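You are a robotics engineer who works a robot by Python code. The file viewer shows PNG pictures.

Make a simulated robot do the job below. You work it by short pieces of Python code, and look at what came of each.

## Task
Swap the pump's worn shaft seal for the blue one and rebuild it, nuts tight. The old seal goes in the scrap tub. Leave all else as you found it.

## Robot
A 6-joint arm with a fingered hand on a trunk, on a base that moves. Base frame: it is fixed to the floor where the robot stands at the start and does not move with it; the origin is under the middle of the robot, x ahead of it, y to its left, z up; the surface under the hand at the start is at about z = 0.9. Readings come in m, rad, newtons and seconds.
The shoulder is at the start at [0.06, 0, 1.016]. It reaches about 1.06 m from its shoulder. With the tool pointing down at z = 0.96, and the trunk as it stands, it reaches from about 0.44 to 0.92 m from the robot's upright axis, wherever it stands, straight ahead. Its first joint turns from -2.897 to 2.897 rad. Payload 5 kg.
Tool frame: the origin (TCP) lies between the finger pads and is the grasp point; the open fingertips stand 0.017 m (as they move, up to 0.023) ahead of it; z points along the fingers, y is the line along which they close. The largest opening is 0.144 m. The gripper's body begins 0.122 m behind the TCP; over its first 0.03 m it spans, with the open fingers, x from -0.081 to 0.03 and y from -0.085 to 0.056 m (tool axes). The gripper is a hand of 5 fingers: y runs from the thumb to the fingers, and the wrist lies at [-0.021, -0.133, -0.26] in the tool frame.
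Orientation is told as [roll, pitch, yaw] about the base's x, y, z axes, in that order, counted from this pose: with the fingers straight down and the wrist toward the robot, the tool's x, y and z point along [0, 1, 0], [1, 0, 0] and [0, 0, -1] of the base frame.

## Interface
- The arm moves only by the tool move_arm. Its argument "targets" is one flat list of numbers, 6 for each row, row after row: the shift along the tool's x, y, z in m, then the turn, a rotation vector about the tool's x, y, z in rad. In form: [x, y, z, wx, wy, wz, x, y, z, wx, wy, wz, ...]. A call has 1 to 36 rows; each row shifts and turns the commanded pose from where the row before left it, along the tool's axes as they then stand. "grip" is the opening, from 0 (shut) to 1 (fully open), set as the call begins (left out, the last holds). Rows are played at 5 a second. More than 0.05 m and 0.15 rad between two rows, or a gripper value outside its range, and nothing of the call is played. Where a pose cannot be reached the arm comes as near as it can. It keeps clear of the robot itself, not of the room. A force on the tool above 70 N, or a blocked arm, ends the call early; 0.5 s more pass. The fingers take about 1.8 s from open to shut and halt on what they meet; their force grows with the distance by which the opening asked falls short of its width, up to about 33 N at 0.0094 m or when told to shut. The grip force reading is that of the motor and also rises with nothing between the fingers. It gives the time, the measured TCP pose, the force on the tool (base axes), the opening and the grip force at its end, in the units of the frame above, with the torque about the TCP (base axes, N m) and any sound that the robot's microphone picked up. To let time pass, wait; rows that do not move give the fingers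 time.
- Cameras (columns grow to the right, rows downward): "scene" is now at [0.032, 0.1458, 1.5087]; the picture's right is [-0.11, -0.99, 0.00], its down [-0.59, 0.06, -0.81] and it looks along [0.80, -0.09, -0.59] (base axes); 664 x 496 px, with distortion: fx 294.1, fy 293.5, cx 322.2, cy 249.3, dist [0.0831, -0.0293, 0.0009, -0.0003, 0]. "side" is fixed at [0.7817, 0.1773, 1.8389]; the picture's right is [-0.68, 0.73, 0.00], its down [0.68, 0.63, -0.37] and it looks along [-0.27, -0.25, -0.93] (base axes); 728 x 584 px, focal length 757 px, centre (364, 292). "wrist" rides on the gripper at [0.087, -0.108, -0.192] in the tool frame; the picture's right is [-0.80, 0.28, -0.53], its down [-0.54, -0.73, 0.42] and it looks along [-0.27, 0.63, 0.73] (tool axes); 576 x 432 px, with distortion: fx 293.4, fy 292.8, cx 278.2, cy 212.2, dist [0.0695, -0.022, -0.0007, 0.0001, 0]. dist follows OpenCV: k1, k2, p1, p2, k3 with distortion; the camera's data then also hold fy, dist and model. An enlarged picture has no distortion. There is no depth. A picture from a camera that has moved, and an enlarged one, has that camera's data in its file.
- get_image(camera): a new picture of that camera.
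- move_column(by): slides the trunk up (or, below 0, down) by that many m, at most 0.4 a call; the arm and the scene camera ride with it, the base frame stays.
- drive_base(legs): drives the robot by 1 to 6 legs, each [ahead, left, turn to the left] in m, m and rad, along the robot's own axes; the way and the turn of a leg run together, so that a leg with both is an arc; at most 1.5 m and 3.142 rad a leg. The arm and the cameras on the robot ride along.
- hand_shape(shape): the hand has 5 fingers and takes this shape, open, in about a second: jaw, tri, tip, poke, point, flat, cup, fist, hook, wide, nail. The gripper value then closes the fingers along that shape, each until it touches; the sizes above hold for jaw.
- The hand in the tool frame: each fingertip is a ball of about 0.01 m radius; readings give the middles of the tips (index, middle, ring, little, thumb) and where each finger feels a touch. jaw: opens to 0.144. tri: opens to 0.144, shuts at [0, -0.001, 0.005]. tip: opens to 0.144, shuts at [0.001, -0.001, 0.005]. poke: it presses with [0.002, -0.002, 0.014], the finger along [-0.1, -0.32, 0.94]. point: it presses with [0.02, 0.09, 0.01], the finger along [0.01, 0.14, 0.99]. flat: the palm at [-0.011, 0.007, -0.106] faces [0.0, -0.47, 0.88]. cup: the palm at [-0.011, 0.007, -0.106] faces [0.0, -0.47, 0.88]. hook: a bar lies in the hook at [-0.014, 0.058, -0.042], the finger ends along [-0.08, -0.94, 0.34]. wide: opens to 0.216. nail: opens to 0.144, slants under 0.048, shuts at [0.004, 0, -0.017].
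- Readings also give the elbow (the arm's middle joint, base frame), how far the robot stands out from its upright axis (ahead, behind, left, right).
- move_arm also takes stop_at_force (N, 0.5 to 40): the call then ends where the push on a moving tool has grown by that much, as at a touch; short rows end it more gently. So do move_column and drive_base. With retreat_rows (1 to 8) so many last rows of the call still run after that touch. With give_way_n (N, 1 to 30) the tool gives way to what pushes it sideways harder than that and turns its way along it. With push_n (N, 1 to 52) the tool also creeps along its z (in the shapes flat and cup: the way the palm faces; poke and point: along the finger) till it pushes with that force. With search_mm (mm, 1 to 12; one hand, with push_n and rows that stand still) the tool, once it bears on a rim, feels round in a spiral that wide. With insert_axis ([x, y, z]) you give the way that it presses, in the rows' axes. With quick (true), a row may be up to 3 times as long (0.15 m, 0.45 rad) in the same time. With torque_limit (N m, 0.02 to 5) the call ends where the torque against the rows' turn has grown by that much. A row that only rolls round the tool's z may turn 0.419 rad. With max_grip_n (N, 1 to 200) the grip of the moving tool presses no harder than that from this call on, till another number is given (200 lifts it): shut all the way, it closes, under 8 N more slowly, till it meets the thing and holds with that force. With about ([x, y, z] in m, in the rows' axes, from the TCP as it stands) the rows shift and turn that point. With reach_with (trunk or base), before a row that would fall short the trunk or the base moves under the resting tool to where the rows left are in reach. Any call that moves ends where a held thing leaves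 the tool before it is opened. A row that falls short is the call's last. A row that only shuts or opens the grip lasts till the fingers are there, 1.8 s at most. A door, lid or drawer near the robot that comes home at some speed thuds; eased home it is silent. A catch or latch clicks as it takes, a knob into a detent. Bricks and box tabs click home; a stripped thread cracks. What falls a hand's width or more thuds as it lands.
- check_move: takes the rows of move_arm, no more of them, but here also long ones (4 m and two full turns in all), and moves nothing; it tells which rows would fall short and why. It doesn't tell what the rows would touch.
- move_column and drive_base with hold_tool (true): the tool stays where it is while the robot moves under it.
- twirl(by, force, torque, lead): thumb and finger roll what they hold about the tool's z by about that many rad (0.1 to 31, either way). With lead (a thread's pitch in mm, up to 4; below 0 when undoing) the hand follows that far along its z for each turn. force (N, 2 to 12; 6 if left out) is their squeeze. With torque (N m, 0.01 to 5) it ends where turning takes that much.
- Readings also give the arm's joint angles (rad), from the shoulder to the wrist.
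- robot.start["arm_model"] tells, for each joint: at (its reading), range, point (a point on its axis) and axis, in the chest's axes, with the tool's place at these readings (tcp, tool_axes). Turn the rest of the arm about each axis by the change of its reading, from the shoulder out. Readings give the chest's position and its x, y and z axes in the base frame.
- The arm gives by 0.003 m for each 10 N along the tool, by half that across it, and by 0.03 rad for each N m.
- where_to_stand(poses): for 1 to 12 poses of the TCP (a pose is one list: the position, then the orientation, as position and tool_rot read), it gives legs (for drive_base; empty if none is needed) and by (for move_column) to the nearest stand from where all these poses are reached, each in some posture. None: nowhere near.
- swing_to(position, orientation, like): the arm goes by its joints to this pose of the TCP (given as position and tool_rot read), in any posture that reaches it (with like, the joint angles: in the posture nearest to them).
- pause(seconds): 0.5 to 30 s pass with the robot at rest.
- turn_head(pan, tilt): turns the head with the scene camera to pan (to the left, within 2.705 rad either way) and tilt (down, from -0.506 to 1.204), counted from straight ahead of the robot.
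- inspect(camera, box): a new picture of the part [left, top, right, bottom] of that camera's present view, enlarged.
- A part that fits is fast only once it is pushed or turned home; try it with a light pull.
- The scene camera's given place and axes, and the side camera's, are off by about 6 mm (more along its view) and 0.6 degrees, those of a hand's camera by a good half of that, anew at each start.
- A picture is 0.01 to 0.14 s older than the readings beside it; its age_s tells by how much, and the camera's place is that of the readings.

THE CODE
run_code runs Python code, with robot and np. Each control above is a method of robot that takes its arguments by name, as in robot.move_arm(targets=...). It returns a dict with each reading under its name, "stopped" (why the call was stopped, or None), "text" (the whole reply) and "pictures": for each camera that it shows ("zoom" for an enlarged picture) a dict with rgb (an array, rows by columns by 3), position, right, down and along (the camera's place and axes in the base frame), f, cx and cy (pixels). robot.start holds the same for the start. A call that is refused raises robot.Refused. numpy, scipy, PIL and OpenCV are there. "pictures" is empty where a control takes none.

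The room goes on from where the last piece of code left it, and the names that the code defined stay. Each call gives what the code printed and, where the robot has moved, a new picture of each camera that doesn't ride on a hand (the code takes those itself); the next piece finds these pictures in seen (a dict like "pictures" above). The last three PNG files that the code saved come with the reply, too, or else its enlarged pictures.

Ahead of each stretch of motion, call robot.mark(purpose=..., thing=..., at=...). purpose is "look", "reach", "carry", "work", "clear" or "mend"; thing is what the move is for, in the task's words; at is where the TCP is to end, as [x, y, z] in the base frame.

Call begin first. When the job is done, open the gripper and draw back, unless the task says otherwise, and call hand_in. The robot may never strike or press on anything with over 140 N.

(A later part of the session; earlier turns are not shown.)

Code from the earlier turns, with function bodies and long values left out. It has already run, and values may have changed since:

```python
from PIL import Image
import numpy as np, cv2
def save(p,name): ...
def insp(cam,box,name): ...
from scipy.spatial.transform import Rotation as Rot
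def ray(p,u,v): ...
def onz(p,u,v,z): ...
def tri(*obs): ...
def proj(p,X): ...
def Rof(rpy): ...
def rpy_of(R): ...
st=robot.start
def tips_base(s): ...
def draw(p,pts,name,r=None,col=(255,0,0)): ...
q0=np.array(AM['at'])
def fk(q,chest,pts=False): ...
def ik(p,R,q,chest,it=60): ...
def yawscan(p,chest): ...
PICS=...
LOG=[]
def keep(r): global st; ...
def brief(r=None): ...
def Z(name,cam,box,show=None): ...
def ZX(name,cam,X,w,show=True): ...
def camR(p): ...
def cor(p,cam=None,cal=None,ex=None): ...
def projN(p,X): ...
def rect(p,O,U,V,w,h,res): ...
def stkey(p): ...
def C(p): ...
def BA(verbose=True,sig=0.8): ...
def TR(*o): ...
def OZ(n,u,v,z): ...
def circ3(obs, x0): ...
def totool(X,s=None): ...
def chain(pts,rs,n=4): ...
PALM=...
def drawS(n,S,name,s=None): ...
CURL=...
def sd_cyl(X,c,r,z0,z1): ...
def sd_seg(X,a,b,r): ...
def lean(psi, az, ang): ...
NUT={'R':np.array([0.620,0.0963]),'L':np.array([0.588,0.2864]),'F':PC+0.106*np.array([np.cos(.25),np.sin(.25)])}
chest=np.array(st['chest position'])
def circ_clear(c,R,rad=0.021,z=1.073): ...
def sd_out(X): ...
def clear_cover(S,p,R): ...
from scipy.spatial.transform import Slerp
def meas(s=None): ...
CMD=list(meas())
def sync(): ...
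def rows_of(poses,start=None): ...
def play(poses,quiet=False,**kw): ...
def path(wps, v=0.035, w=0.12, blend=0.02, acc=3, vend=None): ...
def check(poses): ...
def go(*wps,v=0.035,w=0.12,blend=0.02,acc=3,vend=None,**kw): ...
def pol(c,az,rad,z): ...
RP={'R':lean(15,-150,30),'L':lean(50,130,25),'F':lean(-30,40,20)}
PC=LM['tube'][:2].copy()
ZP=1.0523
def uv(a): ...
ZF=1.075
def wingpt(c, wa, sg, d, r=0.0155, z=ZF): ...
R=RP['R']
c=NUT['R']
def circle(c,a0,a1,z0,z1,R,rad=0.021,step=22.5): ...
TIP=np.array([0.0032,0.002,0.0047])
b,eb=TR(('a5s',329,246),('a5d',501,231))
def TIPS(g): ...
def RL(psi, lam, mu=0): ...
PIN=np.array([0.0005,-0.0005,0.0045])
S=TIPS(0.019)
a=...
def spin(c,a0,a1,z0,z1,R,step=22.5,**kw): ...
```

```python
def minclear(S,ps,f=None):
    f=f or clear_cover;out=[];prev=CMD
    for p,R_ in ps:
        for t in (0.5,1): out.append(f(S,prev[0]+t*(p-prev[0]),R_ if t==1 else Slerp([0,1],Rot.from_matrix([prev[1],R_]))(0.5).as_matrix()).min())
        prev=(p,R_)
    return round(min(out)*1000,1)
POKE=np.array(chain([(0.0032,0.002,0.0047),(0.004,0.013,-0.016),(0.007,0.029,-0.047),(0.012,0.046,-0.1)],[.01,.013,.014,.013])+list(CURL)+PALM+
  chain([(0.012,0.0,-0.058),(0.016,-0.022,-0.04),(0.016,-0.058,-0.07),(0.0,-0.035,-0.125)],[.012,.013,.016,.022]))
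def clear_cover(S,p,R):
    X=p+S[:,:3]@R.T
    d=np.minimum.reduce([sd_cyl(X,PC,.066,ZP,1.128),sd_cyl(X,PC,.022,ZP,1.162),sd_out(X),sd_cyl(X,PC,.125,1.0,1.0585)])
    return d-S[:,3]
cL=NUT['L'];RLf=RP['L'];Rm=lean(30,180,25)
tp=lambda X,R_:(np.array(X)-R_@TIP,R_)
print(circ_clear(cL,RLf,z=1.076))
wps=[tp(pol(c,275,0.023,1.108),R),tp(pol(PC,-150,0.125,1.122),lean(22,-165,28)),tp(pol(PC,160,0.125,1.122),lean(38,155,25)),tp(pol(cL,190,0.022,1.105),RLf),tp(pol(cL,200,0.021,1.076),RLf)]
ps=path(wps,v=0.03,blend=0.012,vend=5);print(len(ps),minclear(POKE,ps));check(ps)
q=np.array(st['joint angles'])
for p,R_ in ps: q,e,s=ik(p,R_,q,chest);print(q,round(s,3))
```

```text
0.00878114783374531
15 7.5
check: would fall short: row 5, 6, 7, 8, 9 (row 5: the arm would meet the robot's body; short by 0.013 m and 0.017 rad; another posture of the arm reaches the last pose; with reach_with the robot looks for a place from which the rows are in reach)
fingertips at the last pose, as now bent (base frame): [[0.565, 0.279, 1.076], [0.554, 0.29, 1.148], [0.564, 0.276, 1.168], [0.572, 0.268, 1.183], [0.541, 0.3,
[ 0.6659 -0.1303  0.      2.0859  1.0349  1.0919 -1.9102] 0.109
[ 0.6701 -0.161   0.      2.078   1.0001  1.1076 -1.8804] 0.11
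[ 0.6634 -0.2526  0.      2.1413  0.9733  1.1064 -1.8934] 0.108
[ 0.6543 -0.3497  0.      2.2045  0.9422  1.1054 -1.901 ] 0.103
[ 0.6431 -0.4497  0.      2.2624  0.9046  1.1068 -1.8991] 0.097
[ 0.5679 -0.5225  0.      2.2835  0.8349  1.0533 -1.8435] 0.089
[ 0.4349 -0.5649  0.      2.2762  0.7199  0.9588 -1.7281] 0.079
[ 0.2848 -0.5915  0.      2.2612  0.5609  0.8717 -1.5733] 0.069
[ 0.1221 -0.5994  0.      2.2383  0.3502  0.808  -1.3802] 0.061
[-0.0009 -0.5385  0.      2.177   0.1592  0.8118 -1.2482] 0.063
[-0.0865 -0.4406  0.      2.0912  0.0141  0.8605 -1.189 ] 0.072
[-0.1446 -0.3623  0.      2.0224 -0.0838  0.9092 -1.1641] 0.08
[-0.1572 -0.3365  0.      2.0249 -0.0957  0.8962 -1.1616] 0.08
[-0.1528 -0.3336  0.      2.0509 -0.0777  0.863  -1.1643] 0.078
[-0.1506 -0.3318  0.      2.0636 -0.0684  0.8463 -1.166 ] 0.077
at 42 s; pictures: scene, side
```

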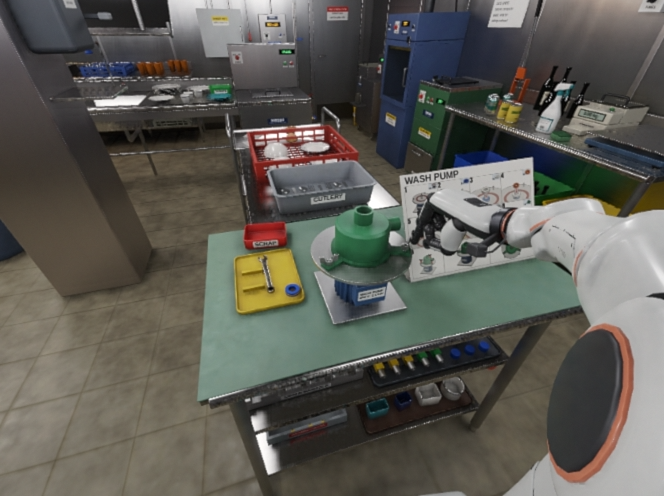

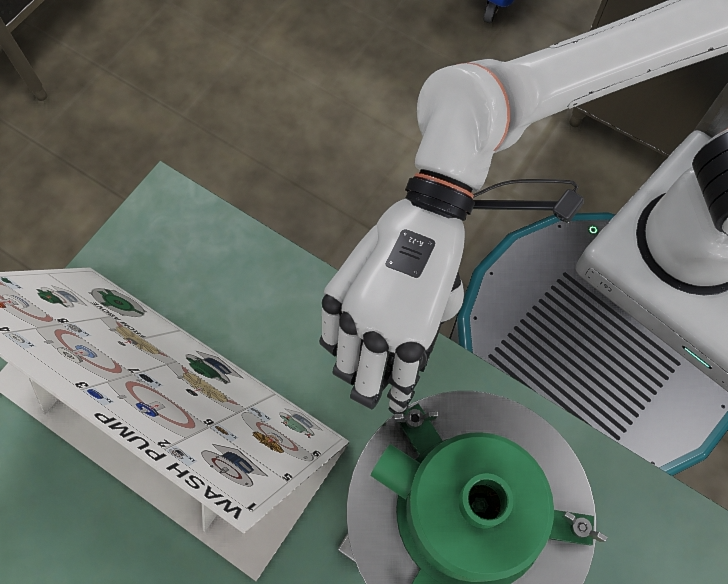

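```python
wps=[tp(pol(c,275,0.023,1.11),R),tp(pol(PC,-135,0.085,1.15),lean(25,-165,15)),tp(pol(PC,155,0.085,1.15),lean(42,130,14)),tp(pol(cL,190,0.022,1.108),RLf),tp(pol(cL,200,0.021,1.076),RLf)]
ps=path(wps,v=0.03,blend=0.012,vend=5);print(len(ps),minclear(POKE,ps));ck=check(ps)
if 'every row' in ck['text']:
    robot.mark(purpose='reach',thing='left wing nut',at=list(ps[-1][0]))
    play(ps);print(tips_base(st)[0],st['fingertips'][0])
    ZX('b1s','scene',np.r_[cL,1.08],70);ZX('b1w','wrist',np.r_[cL,1.075],160)
```

```text
14 7.5
check: every row is in reach
fingertips at the last pose, as now bent (base frame): [[0.564, 0.279, 1.076], [0.554, 0.29, 1.148], [0.564, 0.276, 1.168], [0.572, 0.268, 1.183], [0.541, 0.299, 1.13]]
t 45.3 pos [0.5664 0.2806 1.0808] rpy [-24.4   4.2  48.8] F [-0.1, 0.2, 0.9] T [-0.04, -0.03, 0.01] gap 0.0001 gf 0.1 stop None
   off mm [ 0.3  1.5 -0.9] deg [ 0.23  0.22 -0.29]
    joints allow a turn about the tool's z of: [0.349, -1.571]
[0.5655 0.2801 1.0763] [0.0022, -0.0006, 0.004]
at 45 s; pictures: scene, side, b1s.png, b1w.png
```

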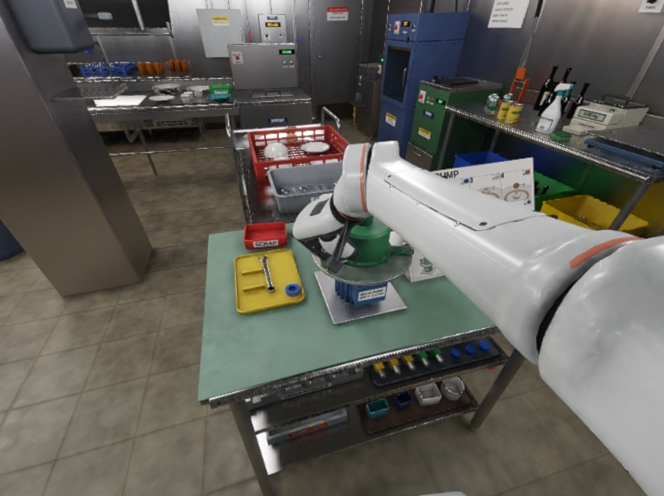

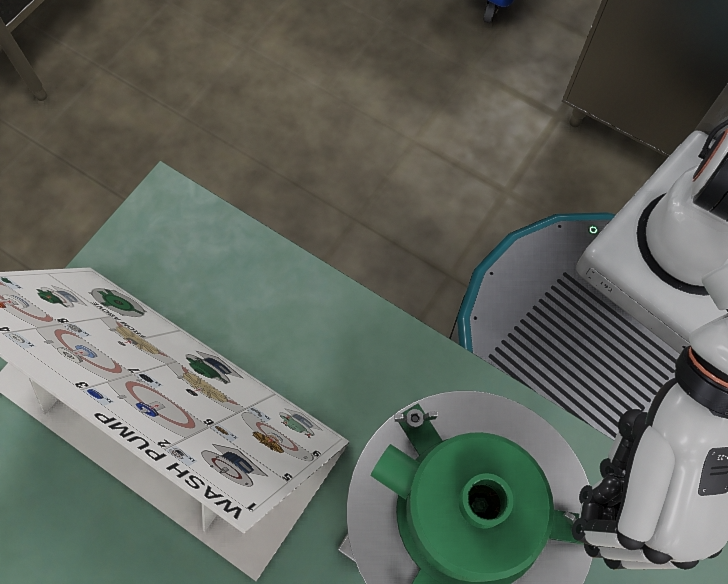

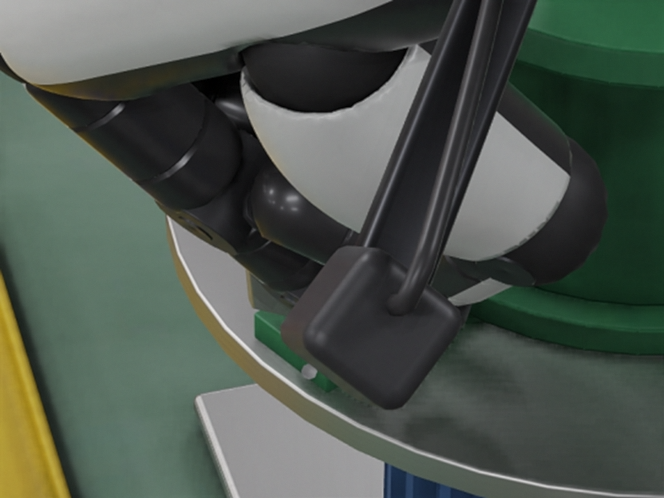

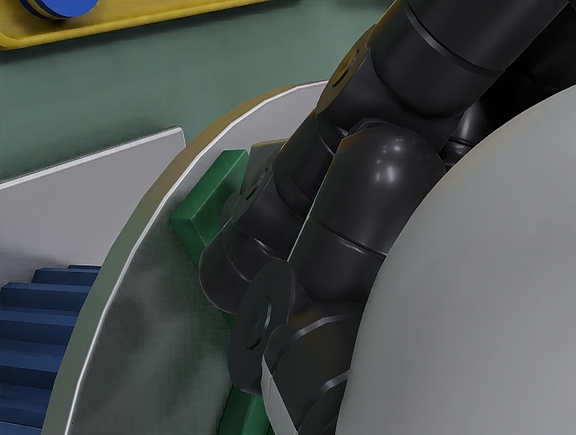

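```python
Z('b1f','wrist',[0,0,400,300],True)
R=RLf;wa=278.5
robot.mark(purpose='work',thing='left wing nut',at=list(wingpt(cL,wa,1,0.008)-R@TIP))
for k in range(5):
    r=go(tp(wingpt(cL,wa,1,0.009,0.016,1.076),R),v=0.002,acc=1,stop_at_force=3)
    print('  push',round(-np.array(st['ft_force'])@uv(wa+90),1),'d',np.round(1000*(tips_base(st)[0]-wingpt(cL,wa,1,0,0.016))@uv(wa+90),1),st['fingertips'][0])
    if not r['stopped']: break
```

```text
t 47.7 pos [0.5781 0.273  1.0823] rpy [-24.8   4.1  48.9] F [-2.9, 0.3, 1.2] T [-0.01, -0.05, 0.02] gap 0.0001 gf 0.0 stop stopped in row 9: the force on the tool changed by as much as was asked; the commanded pose now lies on the row's line, as far along as the tool got
   off mm [-6.6  3.1  0.6] deg [ 0.01 -0.2  -0.2 ]
    touch: [[-0.0048, 0.0084, 0.0041], -, -, -, -] | joints allow a turn about the tool's z of: [0.349, -1.571] | stopped in row 9: the force on the tool changed by as much as was asked; the commanded pose now lies on the row's line, as far along as the tool got
  push 2.8 d 1.4 [0.0022, -0.0006, 0.004]
t 48.8 pos [0.5849 0.2717 1.0813] rpy [-24.7   4.1  48.9] F [-2.2, -0.2, 1.2] T [-0.04, 0.03, 0.01] gap 0.0001 gf 0.1 stop None
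   off mm [ 0.2  1.8 -0.4] deg [ 0.04 -0.08 -0.2 ]
    touch: [[-0.0032, 0.011, 0.0039], -, -, -, -] | joints allow a turn about the tool's z of: [0.349, -1.571]
  push 2.2 d 9.1 [0.0027, 0.001, 0.0053]
at 49 s; pictures: scene, side, b1f.png
```

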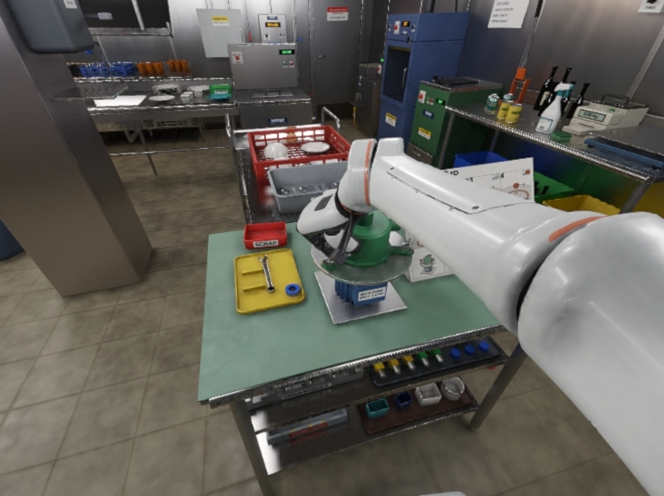

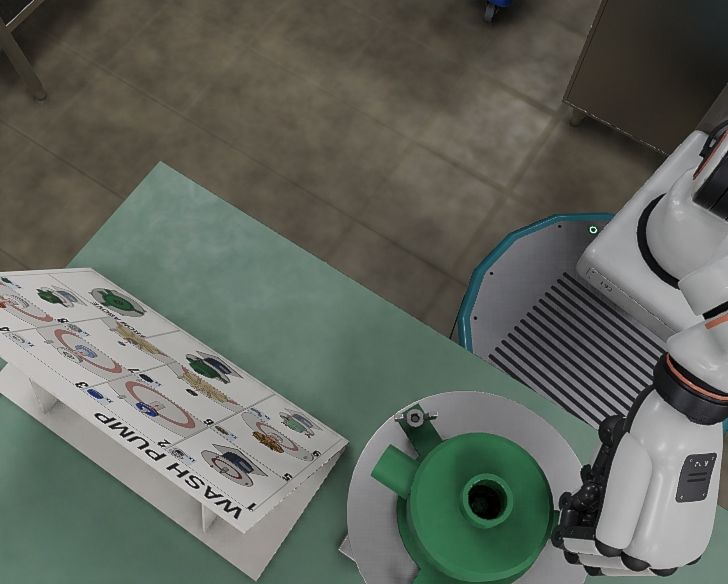

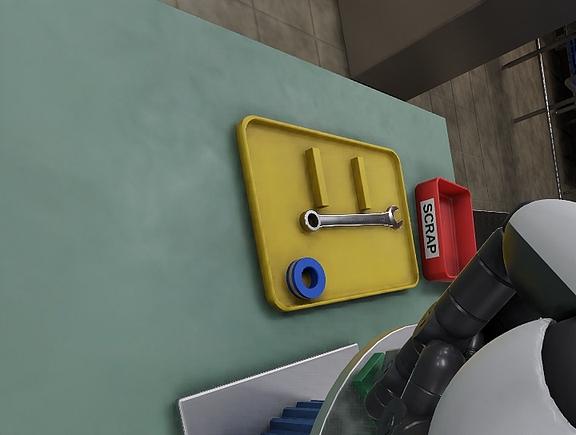

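```python
CMD[0]=CMD[0]+np.array([0.0002,0.001,-0.0004])
TIP=np.array([0.0028,0.0008,0.0047])
spin(cL,266,94+360*5,1.076,1.0815,R)
print(tips_base(st)[0][:2]-cL,st['fingertips'][0])
ZX('b2s','scene',np.r_[cL,1.078],50);ZX('b2w','wrist',np.r_[cL,1.075],120);ZX('b2d','side',np.r_[cL,1.075],90)
```

```text
t 54.2 pos [0.5818 0.3076 1.0826] rpy [-24.6   4.2  49.2] F [0.6, 1.6, 0.2] T [0.04, 0.03, -0.04] gap 0.0001 gf 0.2 stop None
   off mm [ 0.4 -0.2 -0.8] deg [0.03 0.09 0.07]
    touch: [[0.0034, -0.0064, 0.0053], -, -, -, -] | joints allow a turn about the tool's z of: [0.349, -1.571]
t 59.7 pos [0.5987 0.2676 1.0861] rpy [-24.5   4.4  49.2] F [-0.8, -2.1, -0.2] T [0.02, 0.01, 0.0] gap 0.0001 gf 0.1 stop None
   off mm [ 1.5 -1.8  0.8] deg [-0.02  0.28  0.07]
    touch: [[0.0075, 0.0105, -0.003], -, -, -, -] | joints allow a turn about the tool's z of: [0.349, -1.571]
t 64.8 pos [0.585  0.3074 1.0855] rpy [-24.8   4.1  49.2] F [1.5, 0.4, -0.1] T [0.02, -0.02, 0.0] gap 0.0001 gf 0.1 stop None
   off mm [ 0.1 -1.  -1.5] deg [ 0.01 -0.12  0.09]
    touch: [[0.0037, 0.0021, 0.0058], -, -, -, -] | joints allow a turn about the tool's z of: [0.349, -1.571]
[0.0061 0.0259] [0.0018, 0.0103, 0.0067]
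at 65 s; pictures: scene, side, b2s.png, b2w.png, b2d.png
```

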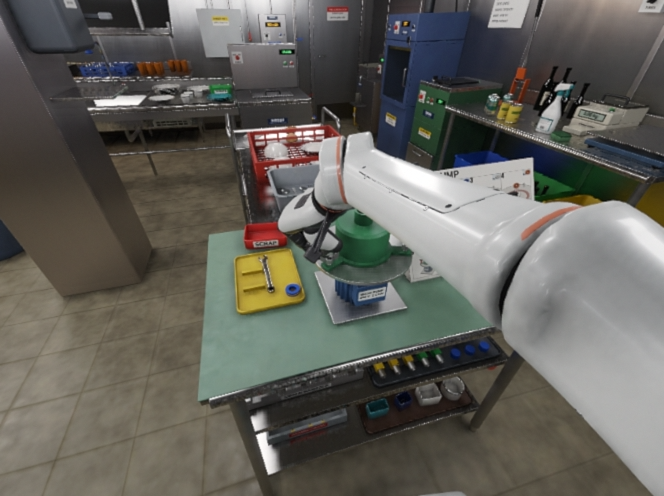

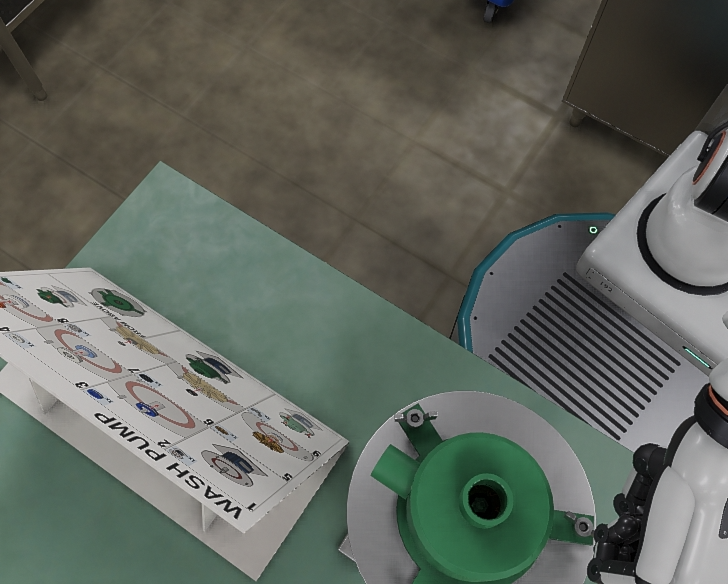

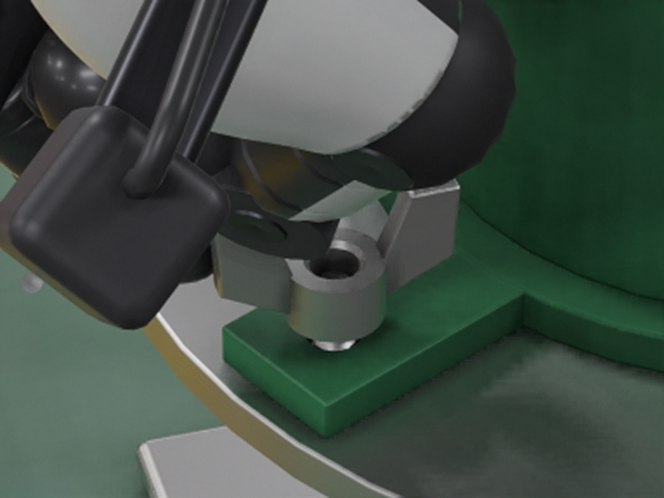

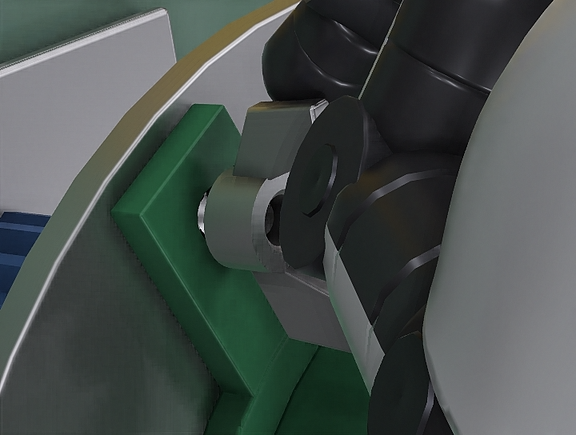

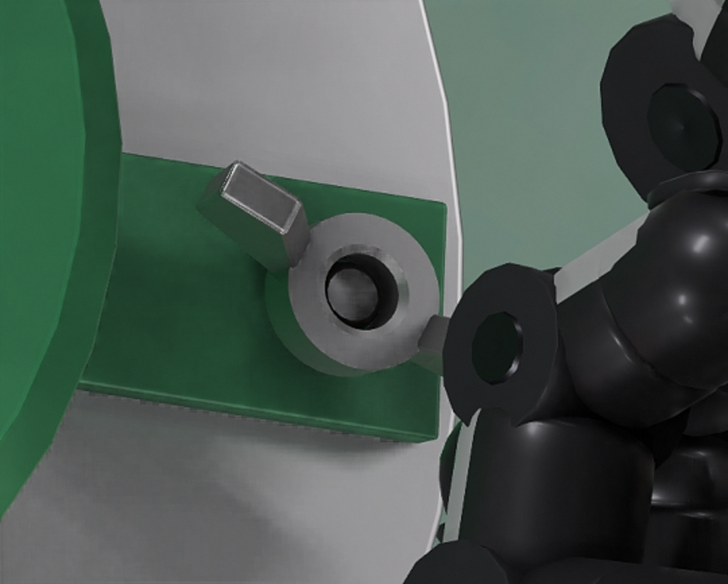

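```python
print('hub',TR(('b2d',364,291),('b2s',338,262)),'lug',TR(('b2d',447,204),('b2s',324,403)))
print('wing',TR(('b2d',261,197),('b2s',434,184)))
print('R hub',TR(('a6s',331,249),('a6d',366,308)),'lug',TR(('a6s',411,402),('a6d',390,187)), 'wing',TR(('a6s',289,234),('a6d',512,275)))
for l in LOG[-4:]: print(l['fingertips'][0],l.get('touch'),l['ft_force'])
```

```text
hub (array([0.5863, 0.2875, 1.0747]), [0.0007, 0.0007]) lug (array([0.5673, 0.2916, 1.0594]), [0.0002, 0.0002])
wing (array([0.5894, 0.2705, 1.0878]), [0.0004, 0.0004])
R hub (array([0.6187, 0.0981, 1.075 ]), [0.0004, 0.0004]) lug (array([0.6015, 0.0886, 1.0587]), [0.0001, 0.0001]) wing (array([0.6061, 0.1101, 1.0879]), [0.0, 0.0])
[0.0027, 0.001, 0.0053] [[-0.0032, 0.011, 0.0039], None, None, None, None] [-2.2, -0.2, 1.2]
[0.003, 0.0023, 0.0048] [[0.0034, -0.0064, 0.0053], None, None, None, None] [0.6, 1.6, 0.2]
[0.0036, -0.0018, 0.0027] [[0.0075, 0.0105, -0.003], None, None, None, None] [-0.8, -2.1, -0.2]
[0.0018, 0.0103, 0.0067] [[0.0037, 0.0021, 0.0058], None, None, None, None] [1.5, 0.4, -0.1]
at 65 s; pictures: none, as the robot has not moved
```

```python
spin(cL,94,274,1.0805,1.081,R)
print(tips_base(st)[0][:2]-cL,st['fingertips'][0])
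# far nut from the lug's edges in the side picture
print(OZ('side0z',208,544,1.0587),OZ('side0z',190,583,1.0587))
RF=RP['F'];cF=NUT['F']=PC+0.106*uv(14)[:2]
wps=[tp(pol(cL,268,0.021,1.112)+[-0.005,0.02,0],R),tp(pol(PC,90,0.11,1.15),lean(15,90,20)),tp(pol(cF,90,0.03,1.135),RF)]
ps=path(wps,v=0.03,blend=0.012,vend=4);print(len(ps),minclear(POKE,ps));ck=check(ps)
q=np.array(st['joint angles'])
for p,R_ in ps: q,e,s=ik(p,R_,q,chest);print(q,round(s,3))
```

```text
t 66.9 pos [0.5871 0.2655 1.0875] rpy [-24.5   4.4  49.1] F [0.2, -0.4, 0.7] T [0.0, -0.02, 0.02] gap 0.0001 gf 0.0 stop None
   off mm [-0.7 -1.   1. ] deg [-0.02  0.28  0.01]
    joints allow a turn about the tool's z of: [0.349, -1.571]
[ 0.0005 -0.0214] [0.0031, 0.001, 0.0041]
[0.7221 0.1982 1.0587] [0.7368 0.2024 1.0587]
16 15.8
check: every row is in reach
fingertips at the last pose, as now bent (base frame): [[0.749, 0.256, 1.135], [0.756, 0.261, 1.208], [0.744, 0.247, 1.226], [0.737, 0.236, 1.24], [0.763, 0.277, 1.192]]
[-0.1211 -0.2797  0.      1.9894 -0.0544  0.8779 -1.2124] 0.082
[-0.1515 -0.2868  0.      1.9571 -0.1006  0.9184 -1.1708] 0.084
[-0.1945 -0.259   0.      1.9013 -0.2085  0.9457 -1.006 ] 0.087
[-0.2321 -0.2104  0.      1.8373 -0.3324  0.9771 -0.81  ] 0.093
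[-0.2647 -0.1565  0.      1.7658 -0.4484  1.029  -0.6379] 0.1
[-0.2924 -0.0975  0.      1.6864 -0.5533  1.0983 -0.4914] 0.107
[-0.3151 -0.0336  0.      1.5984 -0.6469  1.1821 -0.3699] 0.108
[-0.3269  0.0322  0.      1.513  -0.7292  1.2645 -0.269 ] 0.104
[-0.323   0.0965  0.      1.4429 -0.8021  1.3292 -0.1797] 0.1
[-0.3168  0.1657  0.      1.3633 -0.8707  1.4041 -0.1049] 0.096
[-0.3084  0.2405  0.      1.2724 -0.9363  1.4893 -0.0451] 0.09
[-0.2981  0.3221  0.      1.1677 -1.001   1.5859 -0.0012] 0.083
[-0.286   0.4124  0.      1.0451 -1.0684  1.696   0.0246] 0.073
[-0.2758  0.4883  0.      0.9367 -1.124   1.7904  0.0291] 0.065
[-0.2685  0.5448  0.      0.853  -1.1657  1.8613  0.0223] 0.058
[-0.2648  0.5754  0.      0.8063 -1.1888  1.9001  0.015 ] 0.053
at 67 s; pictures: scene, side
```

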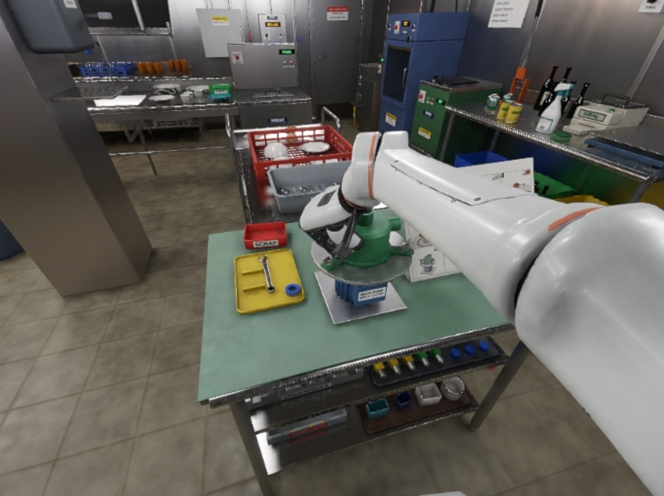

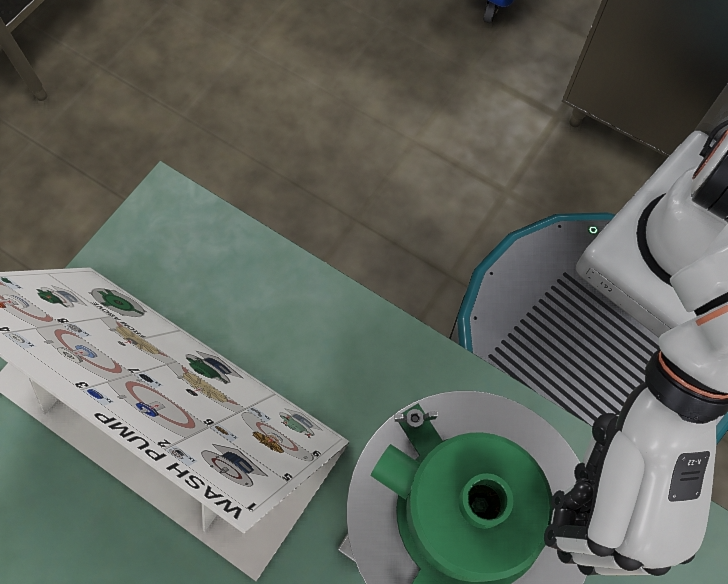

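```python
cF=NUT['F']=PC+0.106*uv(8)[:2]
CAMT=np.array([0.087,-0.108,-0.192])+0.0085*np.array([0.27,-0.63,-0.73])
def vis(S,p,R_,X,cover=True):
    o=p+R_@CAMT;t=np.linspace(0.15,0.95,40)[:,None];Y=o+t*(np.array(X)-o)
    S=S[np.linalg.norm(S[:,:3]-CAMT,axis=1)>0.03];Q=p+S[:,:3]@R_.T
    dh=(np.linalg.norm(Y[:,None]-Q[None],axis=2)-S[:,3]).min()
    dc=min(sd_cyl(Y,PC,.066,ZP,1.128).min(),sd_cyl(Y,PC,.022,ZP,1.162).min()) if cover else 1
    return round(dh*1000),round(dc*1000)
for Rn,R_ in [('RF',RF),('b',lean(-40,45,18)),('c',lean(-45,30,20))]:
  print(Rn,circ_clear(cF,R_,z=1.076))
  for az in (0,90,180,270,320):
    for z in (1.11,1.13):
        p,_=tp(pol(cF,az,0.021,z),R_);print('  ',az,z,vis(POKE,p,R_,np.r_[cF,1.072]),round(clear_cover(POKE,p,R_).min()*1000),ik(p,R_,q,chest)[1:])
```

```text
RF 0.009226822240113737
   0 1.11 (10, 42) 41 (np.float64(7.561209056003489e-08), np.float64(0.055034292359304904))
   0 1.13 (18, 42) 52 (np.float64(1.3340057561211017e-07), np.float64(0.04697383514726533))
   90 1.11 (1, 42) 36 (np.float64(4.312605745862519e-08), np.float64(0.06369419913261112))
   90 1.13 (9, 42) 36 (np.float64(2.191543937957215e-06), np.float64(0.057384845010056404))
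   180 1.11 (16, 40) 10 (np.float64(1.9320078059128166e-06), np.float64(0.0750870465807246))
   180 1.13 (23, 40) 10 (np.float64(3.4606255330469154e-08), np.float64(0.0695478072323841))
   270 1.11 (23, 41) 30 (np.float64(1.1497660155486014e-07), np.float64(0.06794257105317413))
   270 1.13 (30, 41) 30 (np.float64(1.760594524365353e-07), np.float64(0.06191415802580349))
   320 1.11 (17, 42) 41 (np.float64(1.3963700342949555e-07), np.float64(0.05935809575804222))
   320 1.13 (24, 42) 46 (np.float64(1.2598309829627728e-07), np.float64(0.05207252097001041))
b 0.007839194117940368
   0 1.11 (9, 43) 41 (np.float64(1.85539524514025e-07), np.float64(0.057534709113801964))
   0 1.13 (16, 43) 52 (np.float64(1.2561505056795812e-07), np.float64(0.05020432503892624))
   90 1.11 (2, 42) 36 (np.float64(8.052653461419893e-07), np.float64(0.06535514991644083))
   90 1.13 (11, 42) 36 (np.float64(5.5117394478857606e-08), np.float64(0.059070341467271956))
   180 1.11 (17, 41) 10 (np.float64(9.000988736074592e-06), np.float64(0.07678091937143744))
   180 1.13 (25, 41) 10 (np.float64(5.43227938802247e-07), np.float64(0.07132129081363912))
   270 1.11 (22, 42) 30 (np.float64(1.1655591692222004e-06), np.float64(0.07016634663788081))
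   270 1.13 (29, 42) 30 (np.float64(1.7324550941973715e-07), np.float64(0.0644211342201162))
   320 1.11 (15, 43) 41 (np.float64(2.9299212698075426e-07), np.float64(0.06184685983616938))
   320 1.13 (22, 43) 46 (np.float64(1.2907963728831723e-07), np.float64(0.05516841120711442))
c 0.008926097512062562
   0 1.11 (8, 44) 41 (np.float64(7.627476623419504e-06), np.float64(0.033399559628299574))
   0 1.13 (16, 44) 52 (np.float64(5.398546575259643e-07), np.float64(0.016033732328883405))
   90 1.11 (2, 44) 36 (np.float64(3.101267556872566e-07), np.float64(0.04617500836908802))
   90 1.13 (10, 44) 36 (np.float64(2.490718081979845e-06), np.float64(0.03668572593871979))
   180 1.11 (18, 42) 10 (np.float64(4.484676747148067e-08), np.float64(0.06155536804024827))
   180 1.13 (26, 42) 10 (np.float64(1.0352701264667478e-07), np.float64(0.054804294733176676))
   270 1.11 (22, 43) 30 (np.float64(3.3189552501549977e-07), np.float64(0.05289189010446773))
   270 1.13 (29, 43) 30 (np.float64(5.887159079479336e-07), np.float64(0.0446885944027679))
   320 1.11 (15, 44) 41 (np.float64(1.8925333901841285e-06), np.float64(0.0404790022555063))
   320 1.13 (22, 44) 46 (np.float64(1.767504759521969e-07), np.float64(0.028306685743760513))
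at 67 s; pictures: none, as the robot has not moved
```

```python
wps=[tp(pol(cL,268,0.021,1.112)+[-0.005,0.02,0],R),tp(pol(PC,85,0.11,1.145),lean(15,90,20)),tp(pol(cF,340,0.015,1.118),RF)]
ps=path(wps,v=0.03,blend=0.012,vend=4);print(len(ps),minclear(POKE,ps));ck=check(ps)
robot.mark(purpose='reach',thing='far wing nut',at=list(ps[-1][0]))
play(ps);R=RF
Z('c1f','wrist',[0,0,576,432],True);ZX('c1w','wrist',np.r_[cF,1.07],120)
```

```text
16 12.9
check: every row is in reach
fingertips at the last pose, as now bent (base frame): [[0.766, 0.21, 1.118], [0.772, 0.215, 1.191], [0.76, 0.201, 1.209], [0.753, 0.19, 1.223], [0.78, 0.232, 1.175]]
t 71.2 pos [0.7649 0.2112 1.1239] rpy [-18.9   6.8 -30.8] F [-0.7, 0.1, -0.2] T [0.03, -0.05, 0.01] gap 0.0001 gf 0.0 stop None
   off mm [0.5 2.1 0.5] deg [0.03 0.1  0.35]
    joints allow a turn about the tool's z of: [0.524, -1.222]
at 71 s; pictures: scene, side, c1f.png, c1w.png
```

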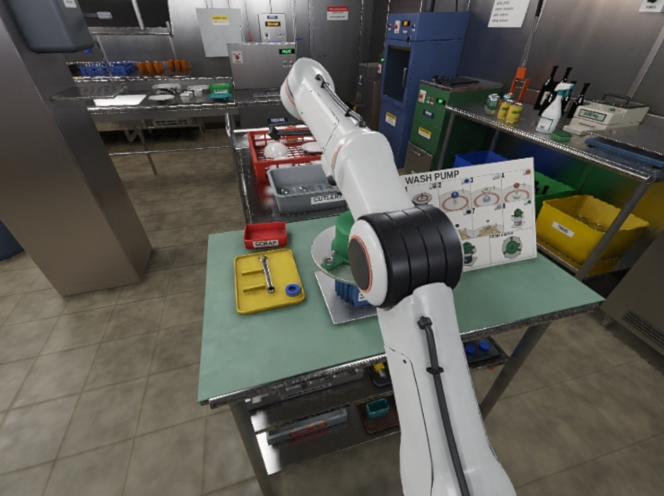

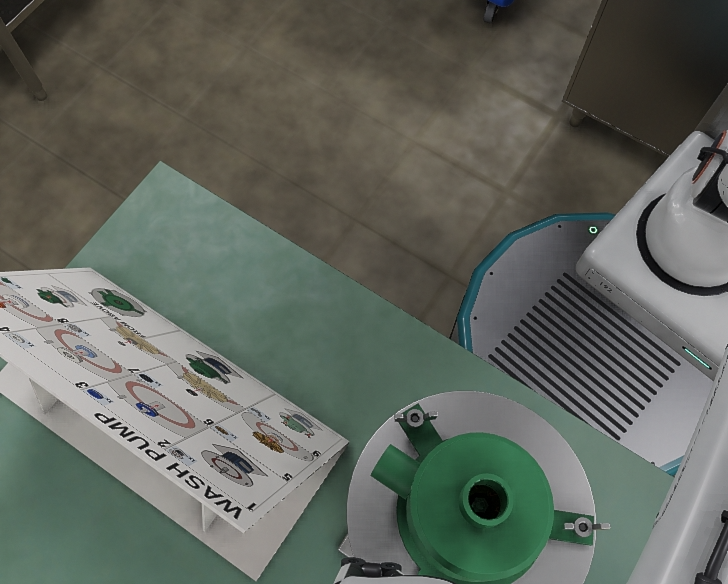

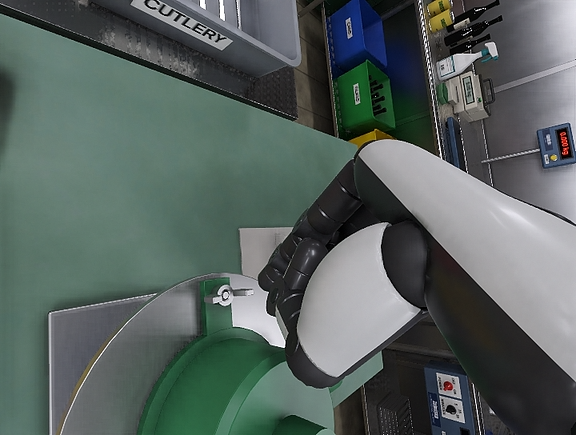

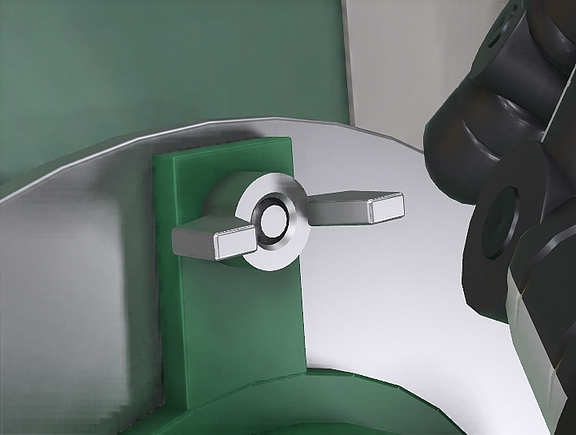

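```python
X=OZ('c1w',273,221,1.0697);a=OZ('c1w',236,243,1.0826);b=OZ('c1w',387,208,1.0826)
print(X,a,b,(a+b)/2,np.linalg.norm(a-b),np.degrees(np.arctan2(*(a-b)[1::-1])),np.linalg.norm(X[:2]-PC),np.degrees(np.arctan2(*(X[:2]-PC)[::-1])))
for n in 'RL': print(n,np.linalg.norm(NUT[n]-PC),np.degrees(np.arctan2(*(NUT[n]-PC)[::-1])))
print('lug',OZ('c1w',171,154,1.0587),OZ('c1w',291,138,1.0587))
ZX('b3s','scene',np.r_[cL,1.075],40);ZX('b3d','side',np.r_[cL,1.075],90)
```

```text
[0.7507 0.218  1.0697] [0.7478 0.2352 1.0826] [0.7535 0.201  1.0826] [0.7506 0.2181 1.0826] 0.03469850555520155 99.5341181958265 0.10610159871493187 9.57214663180055
R 0.10571809230279554 -105.1436473664517
L 0.10622520966935085 124.34008685558076
lug [0.7626 0.2343 1.0587] [0.7663 0.2067 1.0587]
at 71 s; pictures: b3s.png, b3d.png
```

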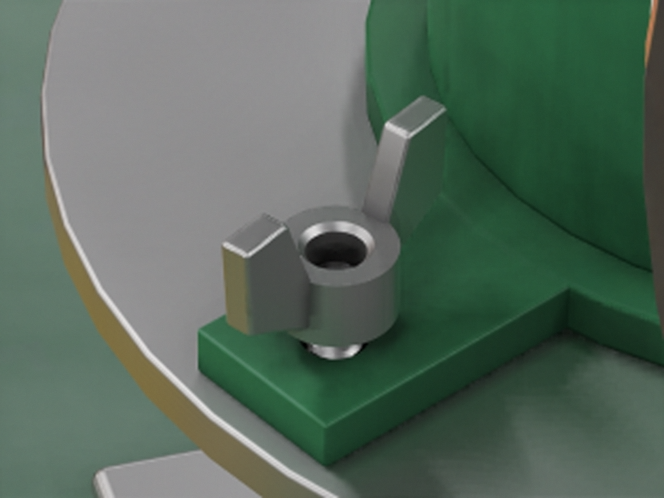

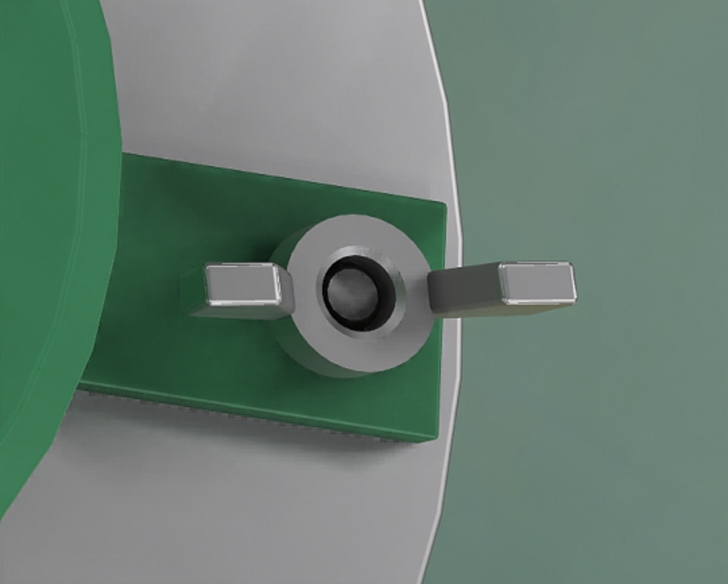

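```python
cF=NUT['F']=np.array([0.7507,0.218])
print('L wings',TR(('b3s',255,233),('b3d',537,284)),TR(('b3s',416,117),('b3d',243,285)),TR(('b3s',324,426),('b3d',447,204)))
wa=99.5
go(tp(pol(cF,12,0.021,1.095),R),tp(pol(cF,20,0.021,1.076),R),v=0.015,blend=0.006)
robot.mark(purpose='work',thing='far wing nut',at=list(wingpt(cF,wa,1,0.008)-R@TIP))
r=go(tp(wingpt(cF,wa,1,0.009,0.016,1.076),R),v=0.003,acc=1,stop_at_force=8)
print('  push',round(-np.array(st['ft_force'])@uv(wa+90),1),'d',np.round(1000*(tips_base(st)[0]-wingpt(cF,wa,1,0,0.016))@uv(wa+90),1),st['fingertips'][0])
if not r['stopped']:
    spin(cF,88,19+360*5,1.076,1.081,R)
    print(tips_base(st)[0][:2]-cF,st['fingertips'][0])
ZX('c2w','wrist',np.r_[cF,1.075],120)
```

```text
L wings (array([0.5751, 0.3002, 1.0879]), [0.0003, 0.0003]) (array([0.5988, 0.2751, 1.0876]), [0.0004, 0.0004]) (array([0.5672, 0.2915, 1.059 ]), [0.0003, 0.0003])
t 72.9 pos [0.7688 0.2243 1.0813] rpy [-19.    6.9 -31.1] F [-0.4, 0.6, -0.6] T [-0.01, 0.0, 0.05] gap 0.0001 gf 0.0 stop None
   off mm [-0.9 -0.  -0.1] deg [0.01 0.18 0.02]
    joints allow a turn about the tool's z of: [0.698, -1.396]
t 74.7 pos [0.7587 0.2308 1.0804] rpy [-19.    6.5 -30.7] F [6.8, -0.4, -1.2] T [0.03, -0.09, 0.1] gap 0.0001 gf 0.1 stop stopped in row 7: the force on the tool changed by as much as was asked; the commanded pose now lies on the row's line, as far along as the tool got
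   off mm [ 7.9 -2.7 -1. ] deg [-0.2  -0.17  0.42]
    touch: [[-0.0045, 0.0065, 0.0154], -, -, -, -] | joints allow a turn about the tool's z of: [0.698, -1.396] | stopped in row 7: the force on the tool changed by as much as was asked; the commanded pose now lies on the row's line, as far along as the tool got
  push 6.6 d -0.8 [0.0029, 0.0043, 0.0058]
at 75 s; pictures: scene, side, c2w.png
```

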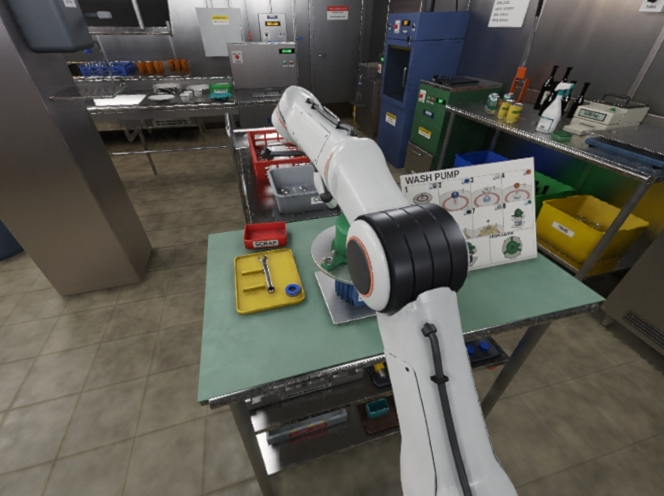

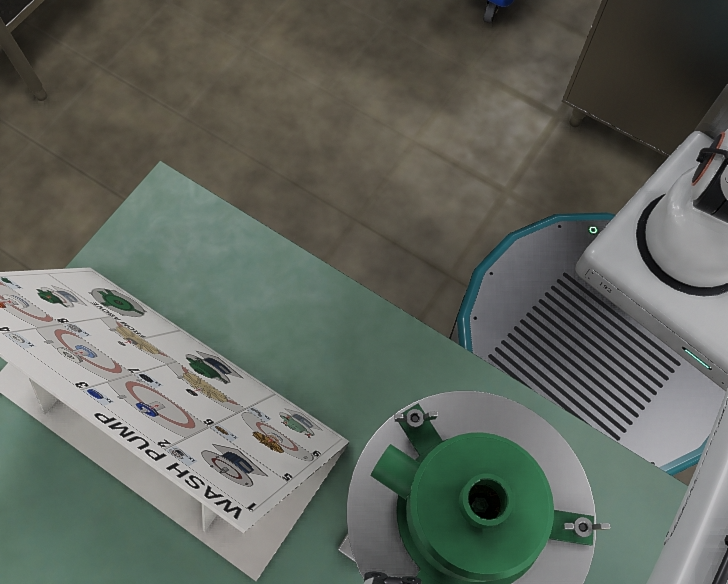

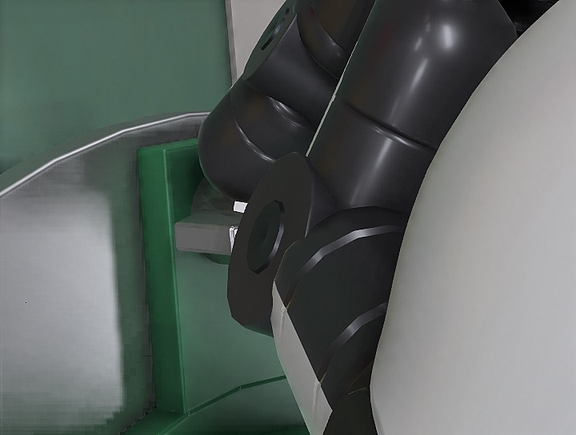

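```python
print(tips_base(st)[0]-np.r_[cF,0])
r=go(tp(wingpt(cF,wa,1,0.000,0.0175,1.0765),R),tp(wingpt(cF,wa,1,0.009,0.0175,1.0765),R),v=0.003,acc=1,blend=0.002,stop_at_force=8)
print('  push',round(-np.array(st['ft_force'])@uv(wa+90),1),'d',np.round(1000*(tips_base(st)[0]-wingpt(cF,wa,1,0,0.016))@uv(wa+90),1),st['fingertips'][0],tips_base(st)[0]-np.r_[cF,0])
ZX('c2w','wrist',np.r_[cF,1.075],120)
```

```text
[0.0115 0.0117 1.0735]
t 76.2 pos [0.7493 0.2356 1.0805] rpy [-19.1   7.1 -31.2] F [0.8, 1.9, 1.6] T [0.04, -0.02, 0.02] gap 0.0001 gf 0.1 stop None
   off mm [-1.2  0.6 -1.4] deg [ 0.03  0.43 -0.08]
    touch: [[-0.0042, -0.0034, 0.0133], -, -, -, -] | joints allow a turn about the tool's z of: [0.698, -1.571]
  push 1.1 d 12.9 [0.0038, -0.0047, 0.002] [-0.0042  0.0227  1.078 ]
at 76 s; pictures: scene, side, c2w.png
```

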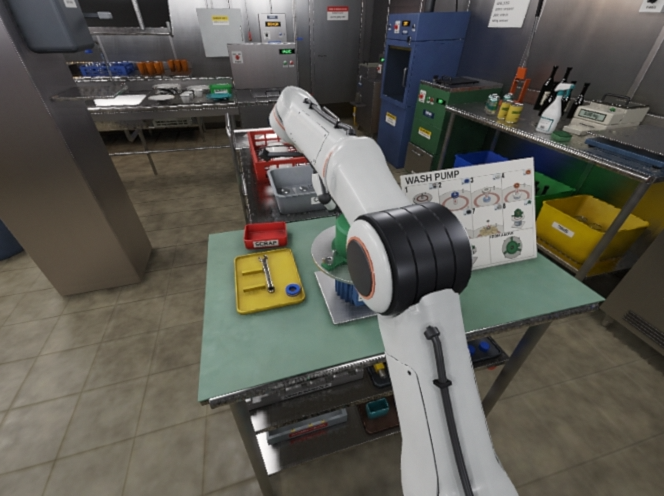

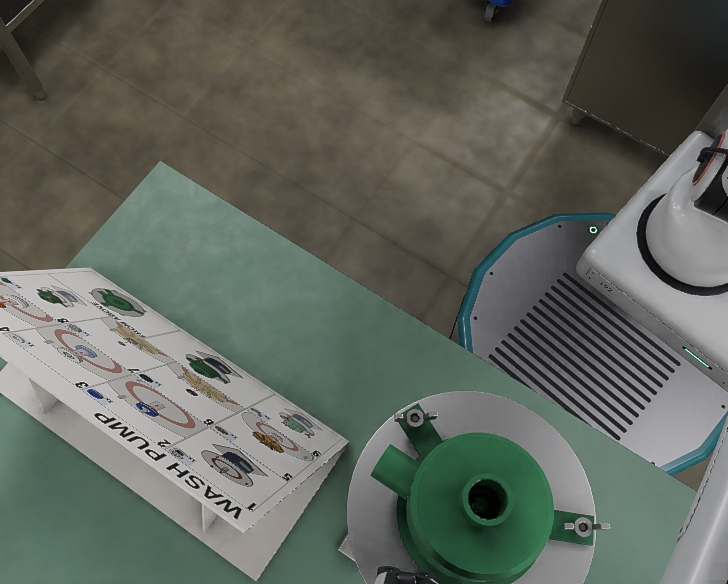

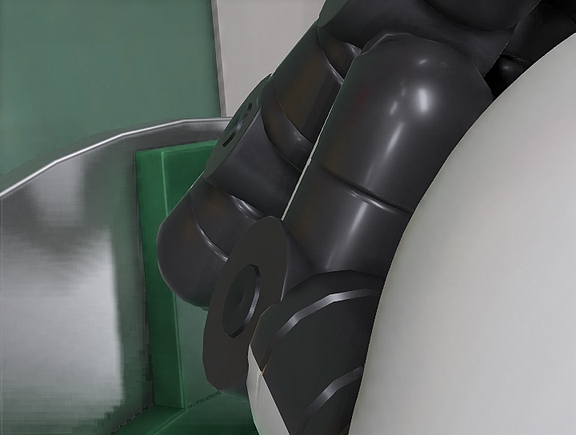

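```python
spin(cF,90,19+360*5,1.076,1.081,R)
print(tips_base(st)[0][:2]-cF,st['fingertips'][0])
ZX('c3w','wrist',np.r_[cF,1.075],120)
```

```text
t 81.9 pos [0.7633 0.2006 1.0835] rpy [-19.    7.2 -31.7] F [-0.9, -1.0, 0.0] T [0.01, -0.03, -0.02] gap 0.0001 gf 0.1 stop None
   off mm [-1.2 -1.4  0.4] deg [ 0.16  0.42 -0.56]
    touch: [[0.0114, 0.0026, -0.0044], -, -, -, -] | joints allow a turn about the tool's z of: [0.698, -1.396]
t 87.6 pos [0.7284 0.2174 1.0852] rpy [-19.    7.2 -31.5] F [-2.0, 1.7, 0.5] T [0.01, 0.06, -0.02] gap 0.0001 gf 0.1 stop None
   off mm [-0.6 -0.6  0.4] deg [ 0.19  0.47 -0.38]
    touch: [[-0.0035, 0.007, 0.0026], -, -, -, -] | joints allow a turn about the tool's z of: [0.873, -1.571]
t 93.1 pos [0.7686 0.2231 1.0869] rpy [-19.1   7.2 -31.5] F [-0.2, -0.1, 0.5] T [0.03, -0.04, 0.01] gap 0.0001 gf 0.0 stop None
   off mm [-1.2 -0.9  0.5] deg [ 0.06  0.48 -0.31]
    joints allow a turn about the tool's z of: [0.524, -1.396]
[0.0167 0.0082] [0.0036, -0.002, 0.0041]
at 93 s; pictures: scene, side, c3w.png
```

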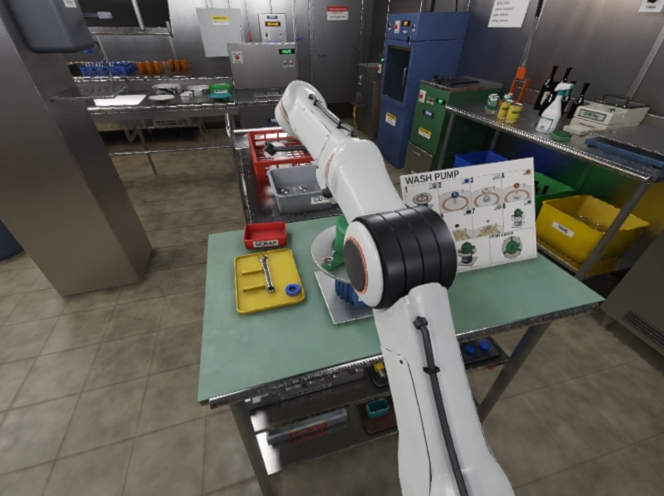

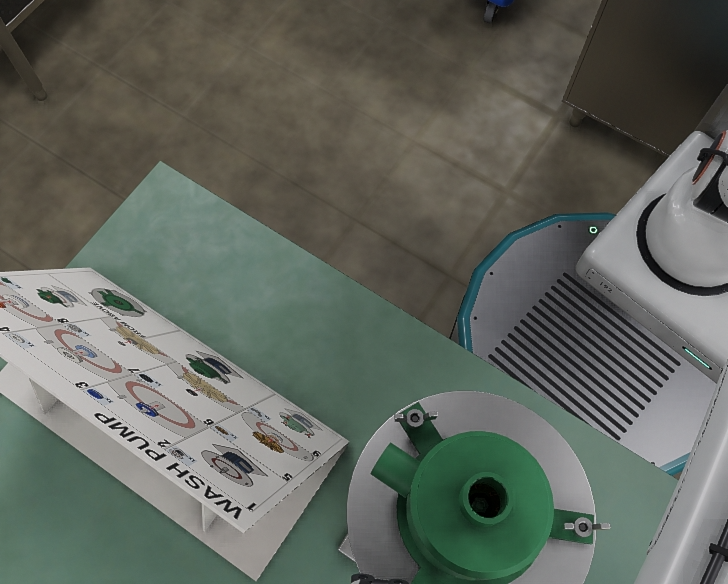

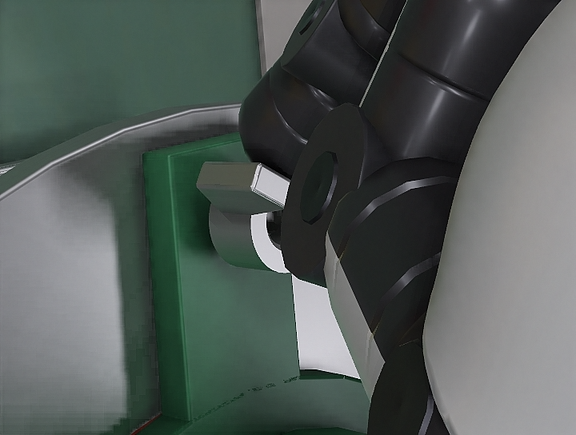

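```python
Z('c3d','side',[340,380,620,584],True);Z('c3f','wrist',[100,240,340,420],True)
a=PICS['side0z']['rgb'].astype(float);b=PICS['c3d']['rgb'].astype(float)
Image.fromarray(np.clip(np.abs(a-b)*3,0,255).astype(np.uint8)).save('d.png')
```

```text
at 93 s; pictures: c3d.png, c3f.png, d.png
```

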